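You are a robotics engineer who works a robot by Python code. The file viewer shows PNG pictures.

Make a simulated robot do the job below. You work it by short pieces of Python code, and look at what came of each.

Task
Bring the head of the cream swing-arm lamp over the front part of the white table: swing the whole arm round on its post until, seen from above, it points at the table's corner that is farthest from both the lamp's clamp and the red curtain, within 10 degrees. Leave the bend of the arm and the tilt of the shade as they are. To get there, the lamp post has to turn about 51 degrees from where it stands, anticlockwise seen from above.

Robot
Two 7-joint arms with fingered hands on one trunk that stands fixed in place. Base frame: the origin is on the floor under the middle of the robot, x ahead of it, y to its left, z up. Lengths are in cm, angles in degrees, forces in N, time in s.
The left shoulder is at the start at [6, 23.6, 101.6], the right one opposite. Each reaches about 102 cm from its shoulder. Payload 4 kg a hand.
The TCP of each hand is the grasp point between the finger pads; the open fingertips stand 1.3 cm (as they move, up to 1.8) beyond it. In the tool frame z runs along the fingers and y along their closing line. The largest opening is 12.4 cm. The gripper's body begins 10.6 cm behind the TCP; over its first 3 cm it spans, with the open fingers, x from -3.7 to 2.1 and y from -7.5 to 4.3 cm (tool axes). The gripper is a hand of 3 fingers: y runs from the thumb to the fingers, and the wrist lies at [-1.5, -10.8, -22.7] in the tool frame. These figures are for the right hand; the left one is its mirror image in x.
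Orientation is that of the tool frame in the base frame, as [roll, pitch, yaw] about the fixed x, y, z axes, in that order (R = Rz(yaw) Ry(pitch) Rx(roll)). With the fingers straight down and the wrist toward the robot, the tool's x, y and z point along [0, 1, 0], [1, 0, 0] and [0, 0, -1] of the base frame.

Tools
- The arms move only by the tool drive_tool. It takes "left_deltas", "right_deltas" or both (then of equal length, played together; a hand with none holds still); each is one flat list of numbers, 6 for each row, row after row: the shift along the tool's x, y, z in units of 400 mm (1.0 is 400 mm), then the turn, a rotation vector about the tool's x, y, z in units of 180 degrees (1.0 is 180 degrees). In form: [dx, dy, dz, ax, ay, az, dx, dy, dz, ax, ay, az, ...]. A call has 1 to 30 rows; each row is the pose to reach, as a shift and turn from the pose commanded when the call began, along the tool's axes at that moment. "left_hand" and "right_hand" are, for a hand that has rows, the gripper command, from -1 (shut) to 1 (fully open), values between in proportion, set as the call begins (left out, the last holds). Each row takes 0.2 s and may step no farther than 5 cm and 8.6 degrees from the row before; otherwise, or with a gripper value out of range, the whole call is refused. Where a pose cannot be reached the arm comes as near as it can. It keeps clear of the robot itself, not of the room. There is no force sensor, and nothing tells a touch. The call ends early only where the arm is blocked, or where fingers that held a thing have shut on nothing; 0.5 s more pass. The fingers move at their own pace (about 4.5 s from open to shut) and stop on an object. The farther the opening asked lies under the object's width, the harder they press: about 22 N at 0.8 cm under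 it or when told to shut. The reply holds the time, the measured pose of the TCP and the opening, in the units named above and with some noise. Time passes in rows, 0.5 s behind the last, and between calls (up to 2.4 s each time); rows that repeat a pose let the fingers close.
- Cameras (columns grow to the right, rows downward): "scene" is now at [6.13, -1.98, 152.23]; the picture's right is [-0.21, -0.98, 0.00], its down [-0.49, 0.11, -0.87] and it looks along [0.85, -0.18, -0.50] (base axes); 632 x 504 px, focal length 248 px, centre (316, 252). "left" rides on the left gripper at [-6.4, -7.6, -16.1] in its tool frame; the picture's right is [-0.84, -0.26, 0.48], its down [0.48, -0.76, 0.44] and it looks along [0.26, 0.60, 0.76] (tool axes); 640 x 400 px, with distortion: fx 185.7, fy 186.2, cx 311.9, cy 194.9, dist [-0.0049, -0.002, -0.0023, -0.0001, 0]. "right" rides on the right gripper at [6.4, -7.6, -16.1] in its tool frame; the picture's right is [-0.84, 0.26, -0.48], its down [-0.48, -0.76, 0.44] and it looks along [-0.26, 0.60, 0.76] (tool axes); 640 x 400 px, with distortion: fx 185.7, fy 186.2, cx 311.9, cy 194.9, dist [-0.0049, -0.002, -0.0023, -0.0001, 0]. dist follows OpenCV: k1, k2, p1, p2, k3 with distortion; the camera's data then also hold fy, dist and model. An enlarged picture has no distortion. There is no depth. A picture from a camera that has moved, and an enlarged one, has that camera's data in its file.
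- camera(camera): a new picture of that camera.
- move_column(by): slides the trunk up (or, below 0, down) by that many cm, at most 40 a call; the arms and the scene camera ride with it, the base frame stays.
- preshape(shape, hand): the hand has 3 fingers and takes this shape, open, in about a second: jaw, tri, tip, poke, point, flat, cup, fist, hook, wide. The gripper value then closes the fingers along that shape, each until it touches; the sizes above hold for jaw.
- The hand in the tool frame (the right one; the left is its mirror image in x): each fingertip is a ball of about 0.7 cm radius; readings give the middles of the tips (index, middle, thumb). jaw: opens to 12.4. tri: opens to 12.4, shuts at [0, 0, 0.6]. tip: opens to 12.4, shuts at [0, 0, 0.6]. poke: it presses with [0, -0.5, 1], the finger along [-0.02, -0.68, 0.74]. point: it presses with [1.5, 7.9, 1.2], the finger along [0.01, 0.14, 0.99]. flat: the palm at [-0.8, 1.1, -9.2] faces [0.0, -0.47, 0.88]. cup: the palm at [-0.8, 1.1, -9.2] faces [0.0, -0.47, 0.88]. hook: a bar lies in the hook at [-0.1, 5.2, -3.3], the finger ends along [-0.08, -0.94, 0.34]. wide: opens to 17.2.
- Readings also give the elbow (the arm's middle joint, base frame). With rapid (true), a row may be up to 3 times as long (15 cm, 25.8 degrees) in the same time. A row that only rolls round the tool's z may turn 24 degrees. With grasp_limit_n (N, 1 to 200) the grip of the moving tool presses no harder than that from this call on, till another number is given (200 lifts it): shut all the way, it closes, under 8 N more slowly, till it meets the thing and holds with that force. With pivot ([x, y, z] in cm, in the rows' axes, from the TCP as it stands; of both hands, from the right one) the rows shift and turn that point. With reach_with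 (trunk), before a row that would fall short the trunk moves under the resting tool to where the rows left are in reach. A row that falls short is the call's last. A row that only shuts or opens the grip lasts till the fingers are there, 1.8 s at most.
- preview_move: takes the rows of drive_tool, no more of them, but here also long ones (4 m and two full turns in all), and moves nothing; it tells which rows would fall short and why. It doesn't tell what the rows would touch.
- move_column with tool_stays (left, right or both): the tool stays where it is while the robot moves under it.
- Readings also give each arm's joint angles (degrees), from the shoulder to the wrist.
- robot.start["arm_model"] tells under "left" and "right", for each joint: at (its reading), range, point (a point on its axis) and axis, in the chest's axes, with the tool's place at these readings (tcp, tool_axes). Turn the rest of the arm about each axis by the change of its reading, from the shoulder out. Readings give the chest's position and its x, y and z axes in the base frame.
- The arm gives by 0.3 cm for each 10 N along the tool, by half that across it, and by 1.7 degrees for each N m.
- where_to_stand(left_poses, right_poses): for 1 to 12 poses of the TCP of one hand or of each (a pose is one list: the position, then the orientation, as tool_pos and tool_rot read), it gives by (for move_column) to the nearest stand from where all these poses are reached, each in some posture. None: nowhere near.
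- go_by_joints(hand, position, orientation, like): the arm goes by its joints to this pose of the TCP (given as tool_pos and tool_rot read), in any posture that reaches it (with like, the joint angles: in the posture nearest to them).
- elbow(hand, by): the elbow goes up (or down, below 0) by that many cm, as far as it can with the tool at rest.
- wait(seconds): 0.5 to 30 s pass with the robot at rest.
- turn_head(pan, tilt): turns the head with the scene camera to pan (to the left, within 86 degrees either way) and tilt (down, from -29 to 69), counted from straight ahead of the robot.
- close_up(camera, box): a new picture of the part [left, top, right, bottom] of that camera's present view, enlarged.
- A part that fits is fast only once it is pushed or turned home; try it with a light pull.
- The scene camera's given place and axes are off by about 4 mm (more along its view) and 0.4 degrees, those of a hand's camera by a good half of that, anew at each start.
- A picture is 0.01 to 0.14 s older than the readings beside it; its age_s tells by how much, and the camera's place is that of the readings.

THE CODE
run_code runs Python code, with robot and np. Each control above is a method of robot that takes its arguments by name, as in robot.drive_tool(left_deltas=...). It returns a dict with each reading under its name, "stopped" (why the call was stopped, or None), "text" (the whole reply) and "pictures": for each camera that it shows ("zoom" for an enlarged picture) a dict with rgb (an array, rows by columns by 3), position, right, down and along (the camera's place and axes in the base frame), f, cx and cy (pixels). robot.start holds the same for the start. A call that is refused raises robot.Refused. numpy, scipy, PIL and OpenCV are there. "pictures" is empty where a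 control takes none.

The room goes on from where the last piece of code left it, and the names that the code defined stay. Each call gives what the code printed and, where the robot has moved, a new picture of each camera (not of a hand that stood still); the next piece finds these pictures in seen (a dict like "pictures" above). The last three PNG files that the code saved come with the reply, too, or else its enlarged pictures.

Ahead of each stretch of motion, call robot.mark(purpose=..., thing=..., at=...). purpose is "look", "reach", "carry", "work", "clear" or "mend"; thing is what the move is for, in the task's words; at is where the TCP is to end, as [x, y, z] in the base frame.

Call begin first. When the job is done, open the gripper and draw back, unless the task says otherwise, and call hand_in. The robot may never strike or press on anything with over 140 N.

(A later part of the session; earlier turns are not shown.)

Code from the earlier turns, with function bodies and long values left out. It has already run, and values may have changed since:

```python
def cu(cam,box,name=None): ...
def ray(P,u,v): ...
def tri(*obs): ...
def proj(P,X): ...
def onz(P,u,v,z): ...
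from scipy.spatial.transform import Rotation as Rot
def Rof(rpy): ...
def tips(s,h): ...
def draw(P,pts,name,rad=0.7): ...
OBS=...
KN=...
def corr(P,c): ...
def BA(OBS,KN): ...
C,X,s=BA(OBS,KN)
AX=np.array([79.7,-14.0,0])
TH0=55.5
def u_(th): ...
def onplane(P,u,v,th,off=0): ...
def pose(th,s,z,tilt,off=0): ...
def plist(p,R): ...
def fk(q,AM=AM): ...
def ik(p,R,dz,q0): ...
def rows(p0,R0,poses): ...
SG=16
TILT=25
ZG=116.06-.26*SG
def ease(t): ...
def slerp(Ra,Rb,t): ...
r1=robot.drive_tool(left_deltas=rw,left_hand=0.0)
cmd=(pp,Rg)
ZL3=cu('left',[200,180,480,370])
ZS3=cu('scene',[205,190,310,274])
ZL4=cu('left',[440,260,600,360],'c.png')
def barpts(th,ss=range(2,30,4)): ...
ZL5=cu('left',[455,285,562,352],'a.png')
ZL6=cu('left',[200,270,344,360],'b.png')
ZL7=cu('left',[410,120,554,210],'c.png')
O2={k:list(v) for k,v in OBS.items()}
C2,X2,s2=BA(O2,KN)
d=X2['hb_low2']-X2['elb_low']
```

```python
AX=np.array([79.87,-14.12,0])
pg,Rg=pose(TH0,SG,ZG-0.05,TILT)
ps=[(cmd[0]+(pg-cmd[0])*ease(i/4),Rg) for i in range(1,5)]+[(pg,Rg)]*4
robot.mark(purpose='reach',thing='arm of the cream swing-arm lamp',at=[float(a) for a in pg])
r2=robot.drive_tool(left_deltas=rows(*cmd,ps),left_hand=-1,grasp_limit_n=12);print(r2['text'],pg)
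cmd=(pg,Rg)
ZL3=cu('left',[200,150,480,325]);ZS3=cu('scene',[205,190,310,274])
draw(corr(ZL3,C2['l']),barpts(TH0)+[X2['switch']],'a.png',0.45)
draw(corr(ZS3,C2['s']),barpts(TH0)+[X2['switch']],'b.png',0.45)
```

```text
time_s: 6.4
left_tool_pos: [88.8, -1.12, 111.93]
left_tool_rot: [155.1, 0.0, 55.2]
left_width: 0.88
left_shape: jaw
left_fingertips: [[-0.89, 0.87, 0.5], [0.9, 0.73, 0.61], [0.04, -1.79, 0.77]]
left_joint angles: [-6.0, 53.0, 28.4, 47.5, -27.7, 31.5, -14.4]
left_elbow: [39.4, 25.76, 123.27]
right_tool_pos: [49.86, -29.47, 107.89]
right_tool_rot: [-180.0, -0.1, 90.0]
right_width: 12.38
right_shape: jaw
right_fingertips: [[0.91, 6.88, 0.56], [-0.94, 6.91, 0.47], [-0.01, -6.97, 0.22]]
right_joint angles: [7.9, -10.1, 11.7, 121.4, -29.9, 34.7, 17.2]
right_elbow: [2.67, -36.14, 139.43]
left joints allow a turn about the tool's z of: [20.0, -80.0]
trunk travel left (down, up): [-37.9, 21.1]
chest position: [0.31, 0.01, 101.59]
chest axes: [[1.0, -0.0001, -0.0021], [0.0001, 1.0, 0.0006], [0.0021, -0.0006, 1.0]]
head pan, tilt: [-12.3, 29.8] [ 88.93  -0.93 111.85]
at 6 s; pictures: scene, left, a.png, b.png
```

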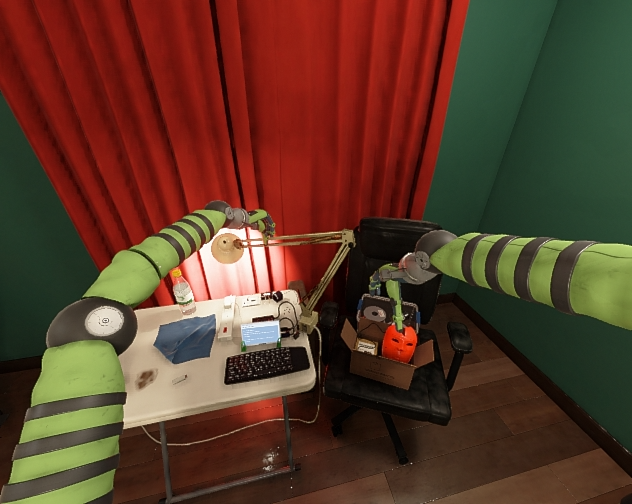

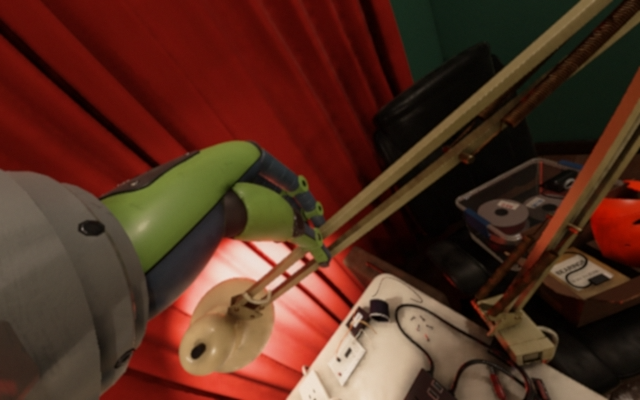

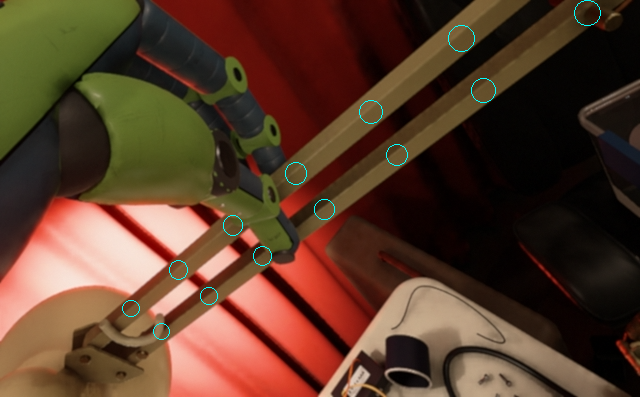

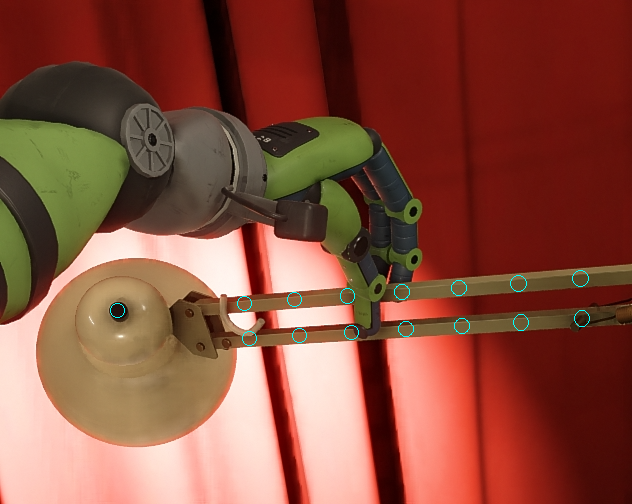

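```python
ZG2=ZG-0.05
TH1=TH0+20;N=9
ps=[pose(TH0+(TH1-TH0)*ease(i/N),SG,ZG2,TILT) for i in range(1,N+1)]
robot.mark(purpose='work',thing='arm of the cream swing-arm lamp',at=[float(a) for a in pose(107,SG,ZG2,TILT)[0]])
r3=robot.drive_tool(left_deltas=rows(*cmd,ps));print(r3['text'],ps[-1][0])
cmd=ps[-1]
def rotpt(P,dth): return AX+Rot.from_euler('z',dth,degrees=True).apply(P-AX)
ZS4=cu('scene',[180,200,390,368]);ZS5=cu('scene',[255,270,360,354]);ZL8=cu('left',[160,170,520,395])
pts=[rotpt(X2[k],TH1-TH0) for k in X2]
draw(corr(ZS4,C2['s']),pts,'a.png',0.45);draw(corr(ZS5,C2['s']),pts,'b.png',0.3);draw(corr(ZL8,C2['l']),pts+barpts(TH1),'c.png',0.45)
```

```text
time_s: 8.8
left_tool_pos: [83.79, 1.29, 111.88]
left_tool_rot: [154.8, 0.2, 75.5]
left_width: 0.54
left_shape: jaw
left_fingertips: [[-0.83, 0.76, 0.58], [0.79, 0.75, 0.44], [0.01, -1.36, 0.8]]
left_joint angles: [-27.6, 38.5, -9.4, 72.3, -42.0, 16.9, 32.2]
left_elbow: [30.88, 21.63, 132.9]
right_tool_pos: [49.86, -29.51, 107.9]
right_tool_rot: [-180.0, -0.1, 90.0]
right_width: 12.38
right_shape: jaw
right_fingertips: [[0.91, 6.88, 0.56], [-0.94, 6.91, 0.47], [-0.01, -6.97, 0.22]]
right_joint angles: [7.9, -10.0, 11.7, 121.4, -30.0, 34.7, 17.2]
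right_elbow: [2.67, -36.14, 139.43]
left joints allow a turn about the tool's z of: [70.0, -90.0]
trunk travel left (down, up): [-37.9, 21.1]
chest position: [0.28, -0.01, 101.6]
chest axes: [[1.0, 0.0, -0.0019], [0.0, 1.0, 0.0008], [0.0019, -0.0008, 1.0]]
head pan, tilt: [-12.3, 29.8] [ 83.88   1.37 111.85]
at 9 s; pictures: scene, left, a.png, b.png, c.png
```

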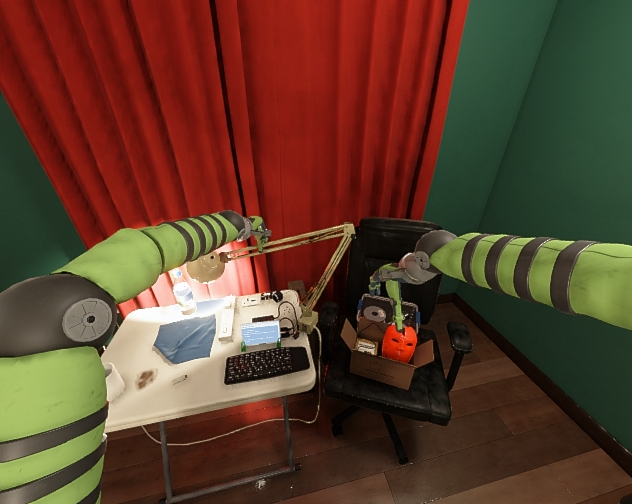

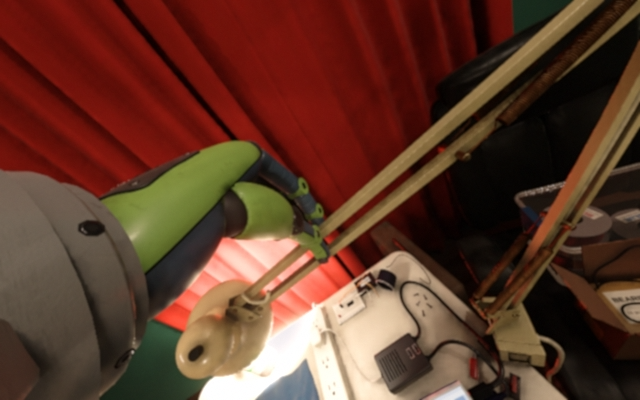

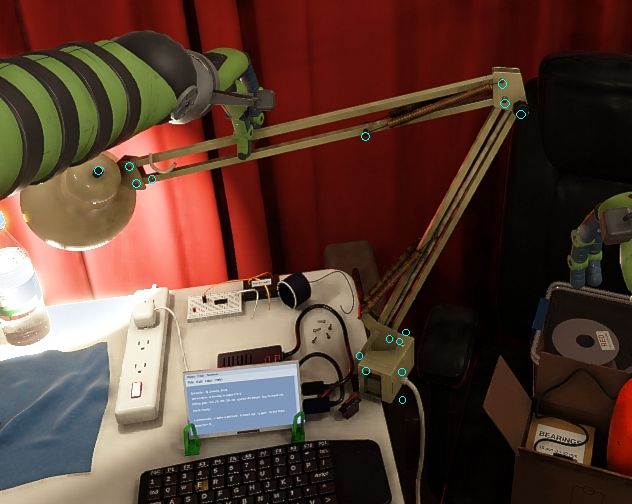

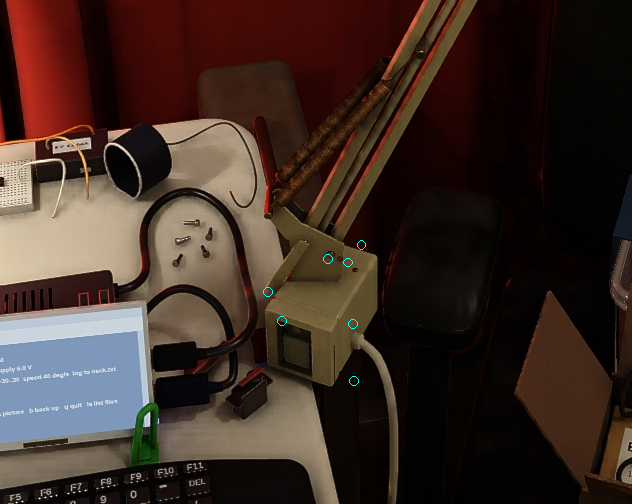

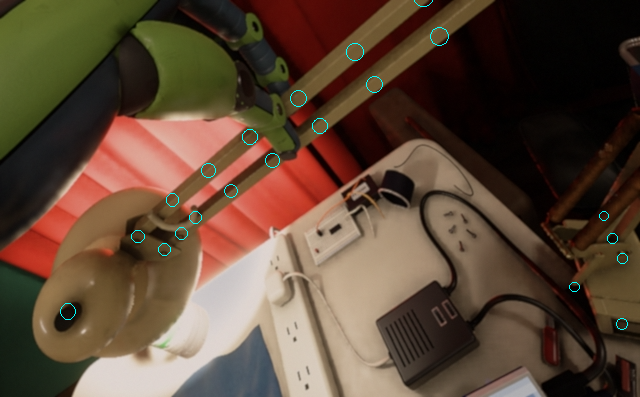

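```python
TH2=107.0;N=13
ps=[pose(TH1+(TH2-TH1)*ease(i/N),SG,ZG2,TILT) for i in range(1,N+1)]
rw=rows(*cmd,ps)
pv=robot.preview_move(left_deltas=rw);print(pv['text']);assert 'every row' in pv['text']
robot.mark(purpose='work',thing='arm of the cream swing-arm lamp',at=[float(a) for a in ps[-1][0]])
r4=robot.drive_tool(left_deltas=rw);print(r4['text'],ps[-1][0])
cmd=ps[-1]
ZS4=cu('scene',[130,180,390,388]);ZL8=cu('left',[160,170,520,395])
KEYS=['switch','hb_up','hb_low','hb_low2','elb_up','elb_low','knob','spring_pin','base_bolt','lever_end']
pts=[rotpt(X2[k],TH2-TH0) for k in KEYS]
draw(corr(ZS4,C2['s']),pts,'a.png',0.45);draw(corr(ZL8,C2['l']),pts+barpts(TH2),'c.png',0.45)
```

```text
every row is in reach
left fingertips at the last pose, as now bent (base frame): [[76.1, 0.6, 111.7], [75.7, 2.2, 111.8], [74.1, 0.8, 110.6]]
time_s: 11.8
left_tool_pos: [75.07, 1.13, 112.12]
left_tool_rot: [155.0, -0.1, 107.0]
left_width: 0.53
left_shape: jaw
left_fingertips: [[-0.99, 0.66, 0.57], [0.97, 0.79, 0.46], [-0.05, -1.42, 0.73]]
left_joint angles: [-65.0, 44.4, -49.8, 83.8, -50.3, 33.3, 78.3]
left_elbow: [21.28, 8.76, 135.39]
right_tool_pos: [49.86, -29.54, 107.88]
right_tool_rot: [-180.0, -0.1, 90.0]
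right_width: 12.38
right_shape: jaw
right_fingertips: [[0.91, 6.88, 0.56], [-0.94, 6.91, 0.47], [-0.01, -6.97, 0.22]]
right_joint angles: [7.9, -10.0, 11.7, 121.3, -30.0, 34.7, 17.3]
right_elbow: [2.67, -36.14, 139.43]
left joints allow a turn about the tool's z of: [140.0, -80.0]
trunk travel left (down, up): [-37.9, 21.1]
chest position: [0.17, -0.14, 101.52]
chest axes: [[1.0, 0.0, -0.0016], [0.0, 1.0, 0.0011], [0.0016, -0.0011, 1.0]]
head pan, tilt: [-12.3, 29.8] [ 75.19   1.18 111.85]
at 12 s; pictures: scene, left, a.png, c.png
```

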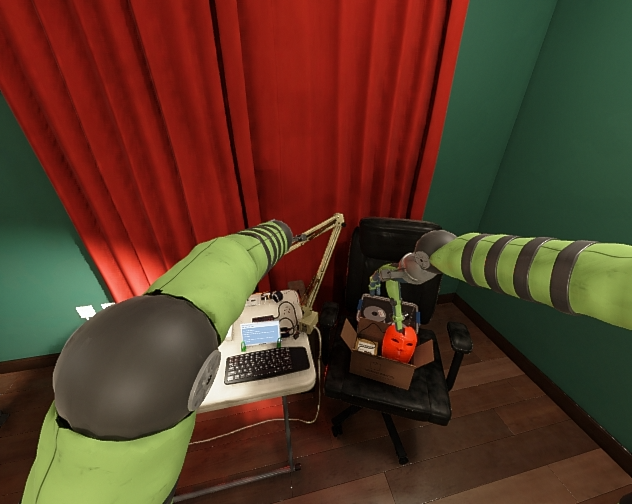

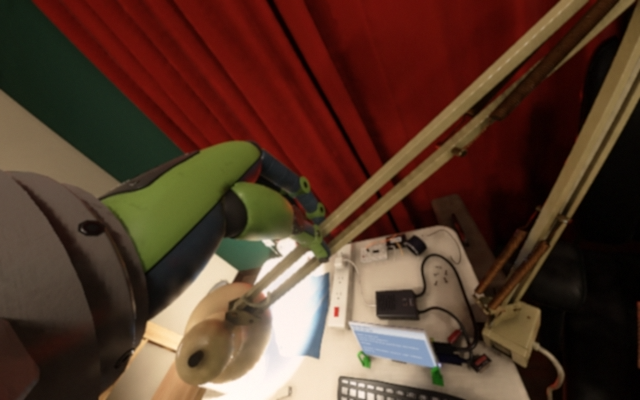

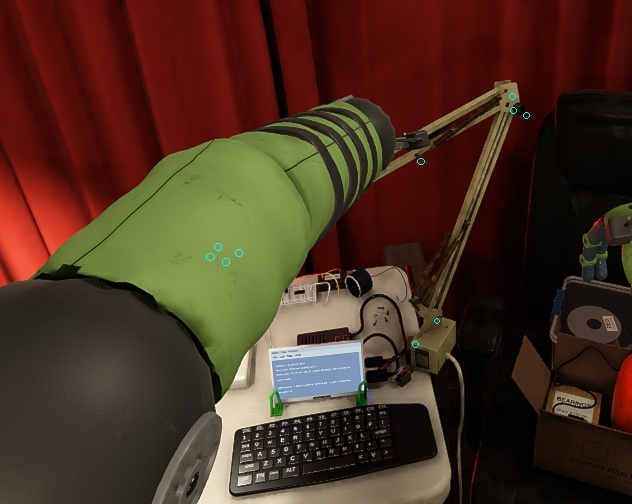

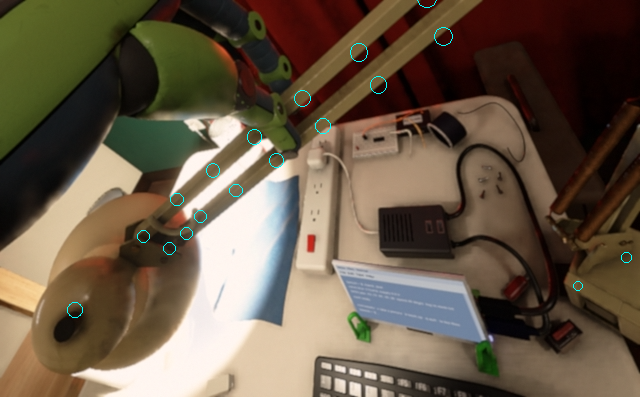

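```python
ZS6=cu('scene',[280,195,385,279],'a.png')
PR=robot.camera(camera='right')['pictures']['right']
print(proj(PR,rotpt(X2['elb_low'],51.5)))
ZR6=cu('right',[250,0,410,100],'b.png')
ZL9=cu('left',[160,280,320,380],'c.png')
for k in ('elb_up','elb_low','knob','spring_pin'):print(k,proj(corr(ZS6,C2['s']),rotpt(X2[k],51.5)),proj(corr(ZR6,C2['r']),rotpt(X2[k],51.5)))
```

```text
[376.86  36.02]
elb_up [366.75 148.72] [534.41  75.09]
elb_low [370.44 183.84] [498.3  144.57]
knob [401.45 196.41] [515.68 198.97]
spring_pin [141.51 309.57] [111.54  23.2 ]
at 12 s; pictures: a.png, b.png, c.png
```

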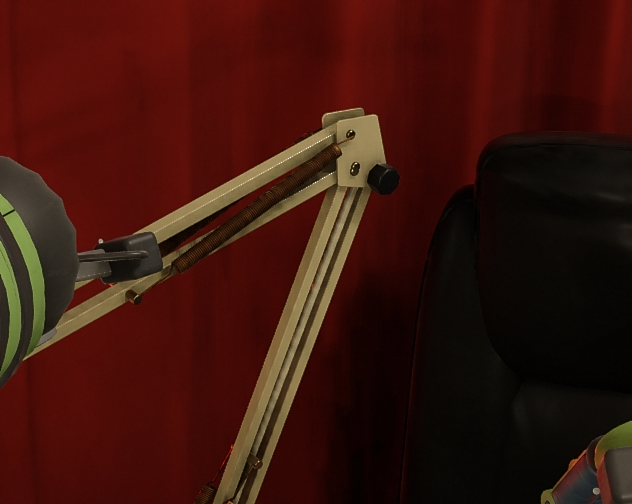

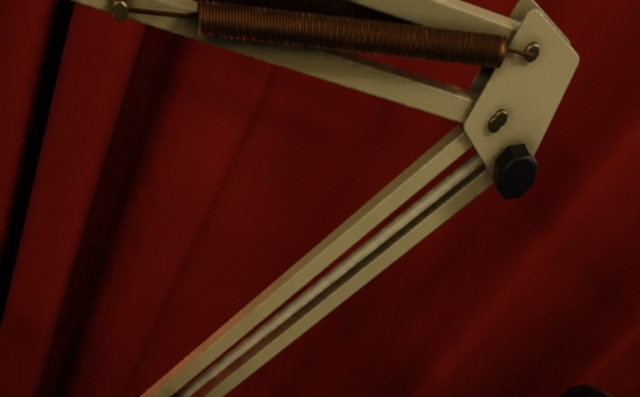

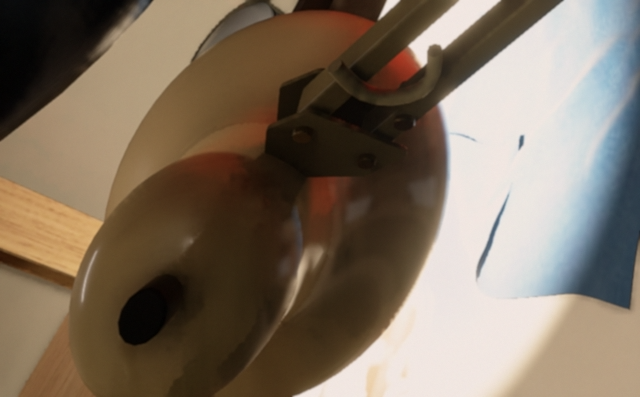

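```python
Ps=corr(ZS6,C2['s']);Pr=corr(ZR6,C2['r'])
Y={}
for k,a,b in [('elb_up',(351,135),(533,52)),('elb_low',(355,169),(498,121)),('knob',(386,181),(516,176)),('spring_pin',(137,299),(120,11))]:
    Y[k],e=tri((Ps,*a),(Pr,*b));print(k,Y[k],e,Y[k]-rotpt(X2[k],51.5))
def ang(D):
    d=D['spring_pin']-D['elb_low'];return np.degrees(np.arctan2(d[1],d[0])),np.degrees(np.arctan2(d[2],np.hypot(*d[:2])))
print(ang(X2),ang(Y))
print(onplane(corr(ZL9,C2['l']),405,122,107,0.5), (X2['hb_low2']-AX)@u_(TH0),X2['hb_low2'][2])
```

```text
elb_up [ 84.96 -26.5  119.74] [0.03 0.03] [1.74 0.42 0.24]
elb_low [ 85.16 -26.9  117.44] [0.02 0.02] [1.82 0.4  0.24]
knob [ 85.1  -28.89 116.51] [0.03 0.03] [1.98 0.32 0.21]
spring_pin [ 79.3  -12.53 113.22] [0. 0.] [0.93 0.1  0.2 ]
(np.float64(57.18785742675933), np.float64(-15.105204615060796)) (np.float64(112.17231638471745), np.float64(-15.238076311105845))
[ 28.73 105.52] 27.60876325807934 106.28506477553614
at 12 s; pictures: none, as the robot has not moved
```

```python
PL=r4['pictures']['left'] if r4['pictures'] else seen['left']
print(tri((Ps,137,299),(Pr,120,11),(corr(PL,C2['l']),463,153)))
print(onz(corr(ZL9,C2['l']),405,122,106.4), np.degrees(np.arctan2(*(onz(corr(ZL9,C2['l']),405,122,106.4)-Y['elb_low'])[1::-1])))
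pa,Ra=cmd
pe=np.array([52.,22,120.]);Re=pose(90,0,0,10)[1]
c1=pa-9*Ra[:,2];c2=np.array([60.,6,122.])
N=14;ps=[(pa,Ra)]*4
for i in range(1,N+1):
    t=ease(i/N);ps.append(((1-t)**3*pa+3*t*(1-t)**2*c1+3*t*t*(1-t)*c2+t**3*pe,slerp(Ra,Re,ease(t))))
rw=rows(*cmd,ps);print(np.array([p for p,_ in ps]))
print(robot.preview_move(left_deltas=rw)['text'])
```

```text
(array([ 79.34, -12.53, 113.21]), array([0.01, 0.01, 0.02]))
[ 70.64  12.12 106.4 ] 110.40426190922308
[[ 75.19   1.18 111.85]
 [ 75.19   1.18 111.85]
 [ 75.19   1.18 111.85]
 [ 75.19   1.18 111.85]
 [ 75.03   1.14 112.2 ]
 [ 74.52   1.06 113.15]
 [ 73.59   1.09 114.49]
 [ 72.18   1.37 115.99]
 [ 70.28   2.08 117.47]
 [ 67.92   3.33 118.75]
 [ 65.23   5.17 119.73]
 [ 62.4    7.6  120.37]
 [ 59.62  10.5  120.68]
 [ 57.09  13.65 120.7 ]
 [ 54.96  16.75 120.54]
 [ 53.36  19.43 120.3 ]
 [ 52.35  21.31 120.08]
 [ 52.    22.   120.  ]]
every row is in reach
left fingertips at the last pose, as now bent (base frame): [[52.7, 20.9, 119.6], [52.7, 22.9, 119.7], [50.6, 21.8, 119.0]]
at 12 s; pictures: scene
```

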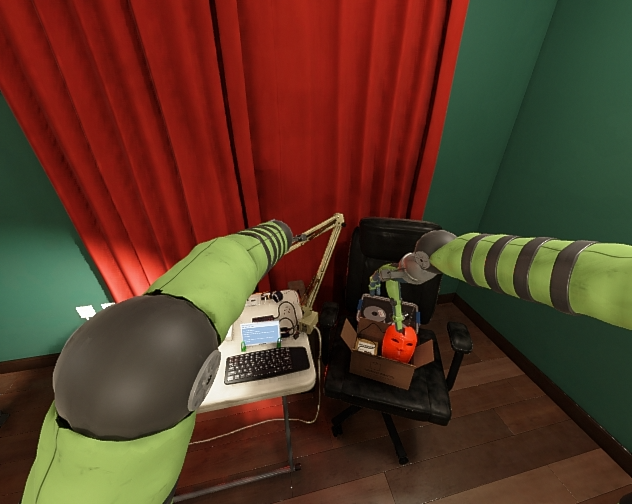

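```python
robot.mark(purpose='clear',thing='arm of the cream swing-arm lamp',at=[float(a) for a in pe])
r5=robot.drive_tool(left_deltas=[0.]*6,left_hand=-0.4);print(r5['left_width'],r5['stopped'])
assert r5['left_width']>2.2
r6=robot.drive_tool(left_deltas=rows(*cmd,ps[4:]),left_hand=1);print(r6['text'])
cmd=ps[-1]
ZS7=cu('scene',[120,230,250,334],'a.png');ZS8=cu('scene',[280,195,385,279],'b.png')
print(proj(r6['pictures']['left'] if r6['pictures'] else robot.camera(camera='left')['pictures']['left'],[66,15,108]))
```

```text
3.79 None
time_s: 16.4
left_tool_pos: [51.83, 21.97, 120.06]
left_tool_rot: [169.8, 0.0, 90.0]
left_width: 12.33
left_shape: jaw
left_fingertips: [[-0.76, 6.85, 0.52], [0.91, 6.94, 0.39], [0.0, -6.92, 0.19]]
left_joint angles: [-73.9, -14.9, -40.8, 111.5, -58.3, 55.7, 46.6]
left_elbow: [6.37, 44.39, 136.1]
right_tool_pos: [49.97, -29.26, 108.04]
right_tool_rot: [-180.0, 0.0, 90.0]
right_width: 12.38
right_shape: jaw
right_fingertips: [[0.91, 6.88, 0.56], [-0.94, 6.91, 0.47], [-0.01, -6.97, 0.22]]
right_joint angles: [7.9, -9.9, 11.7, 121.2, -30.0, 34.8, 17.2]
right_elbow: [3.3, -36.12, 139.27]
left joints allow a turn about the tool's z of: [110.0, -150.0]
trunk travel left (down, up): [-37.9, 21.1]
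chest position: [0.17, -0.09, 101.65]
chest axes: [[1.0, 0.0, -0.0009], [0.0, 1.0, -0.0002], [0.0009, 0.0002, 1.0]]
head pan, tilt: [-12.3, 29.8]
[366.05 185.37]
at 16 s; pictures: scene, left, a.png, b.png
```

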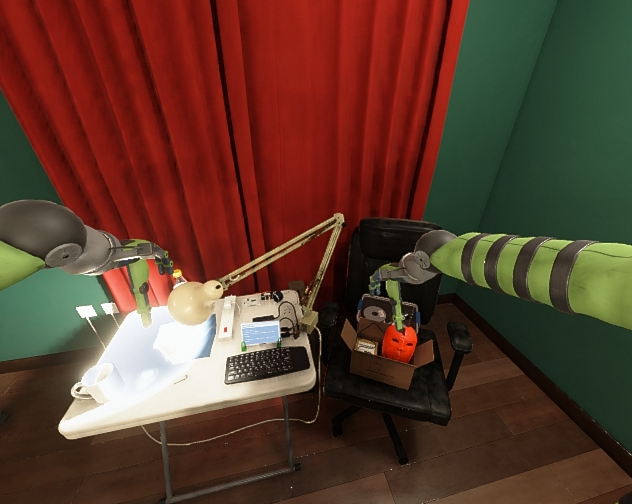

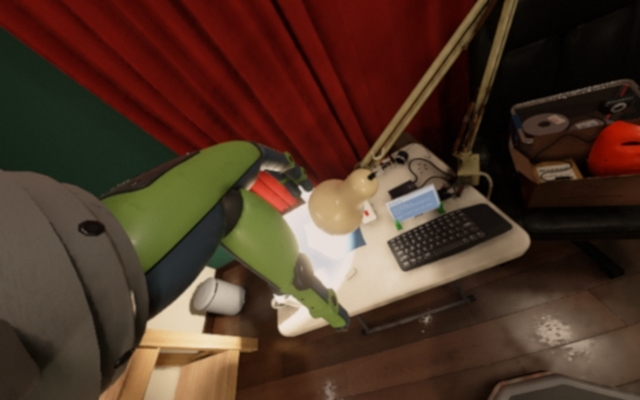

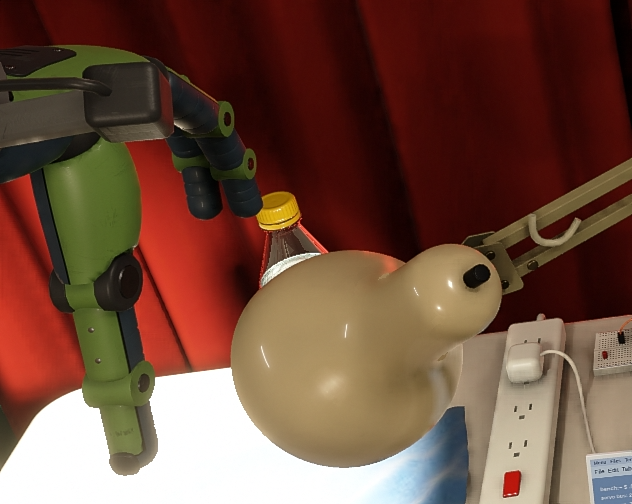

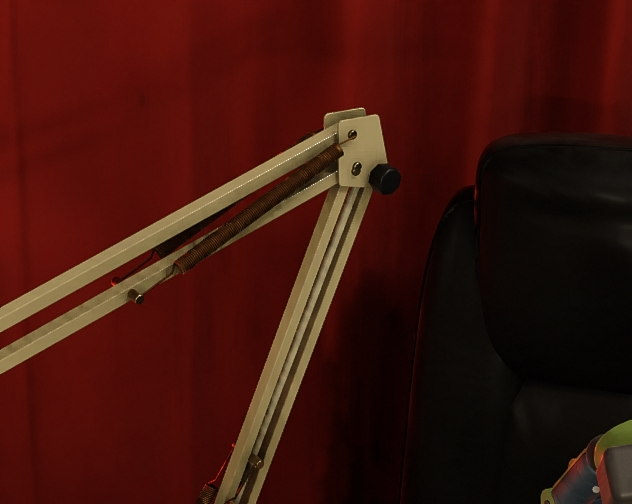

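```python
ZL10=cu('left',[300,140,440,228],'a.png')
P7=corr(ZS7,C2['s'])
print(onz(P7,533,265,106.4),onz(P7,481,274,110.6),proj(corr(ZL10,C2['l']),onz(P7,533,265,106.4)),proj(corr(ZL10,C2['l']),onz(P7,481,274,110.6)))
```

```text
[ 70.93  11.73 106.4 ] [ 64.74  13.36 110.6 ] [337.96 121.22] [331.16 162.46]
at 16 s; pictures: a.png
```

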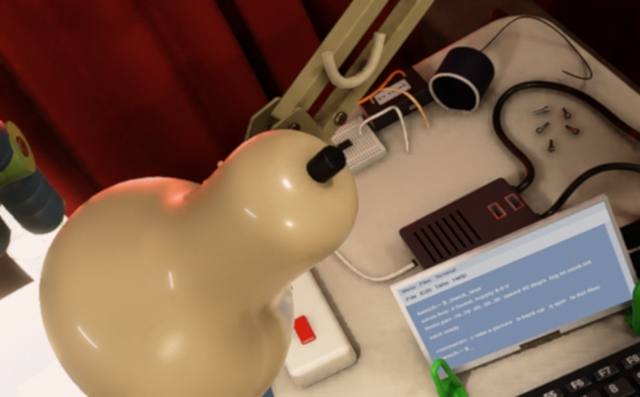

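```python
P10=corr(ZL10,C2['l'])
Y['hb_low2']=tri((P7,533,265),(P10,340,119))[0];Y['switch']=tri((P7,481,274),(P10,332,160))[0]
for D in (X2,Y):
    d=D['hb_low2']-D['elb_low'];th=np.degrees(np.arctan2(d[1],d[0]));w=D['switch']-D['hb_low2']
    print('dir %.1f slope %.1f elbow z %.1f'%(th,np.degrees(np.arctan2(d[2],np.hypot(*d[:2]))),D['elb_low'][2]),'switch rel',np.array([w@u_(th),w@u_(th+90),w[2]]))
print('corner',np.degrees(np.arctan2(62.5+13.5,56.3-79.7)))
```

```text
dir 55.4 slope -14.8 elbow z 117.2 switch rel [3.5  5.14 4.18]
dir 110.5 slope -14.8 elbow z 117.4 switch rel [3.66 5.05 4.07]
corner 107.11332360271733
at 16 s; pictures: none, as the robot has not moved
```

Request:
hand_in()

```text
Handed in.
```

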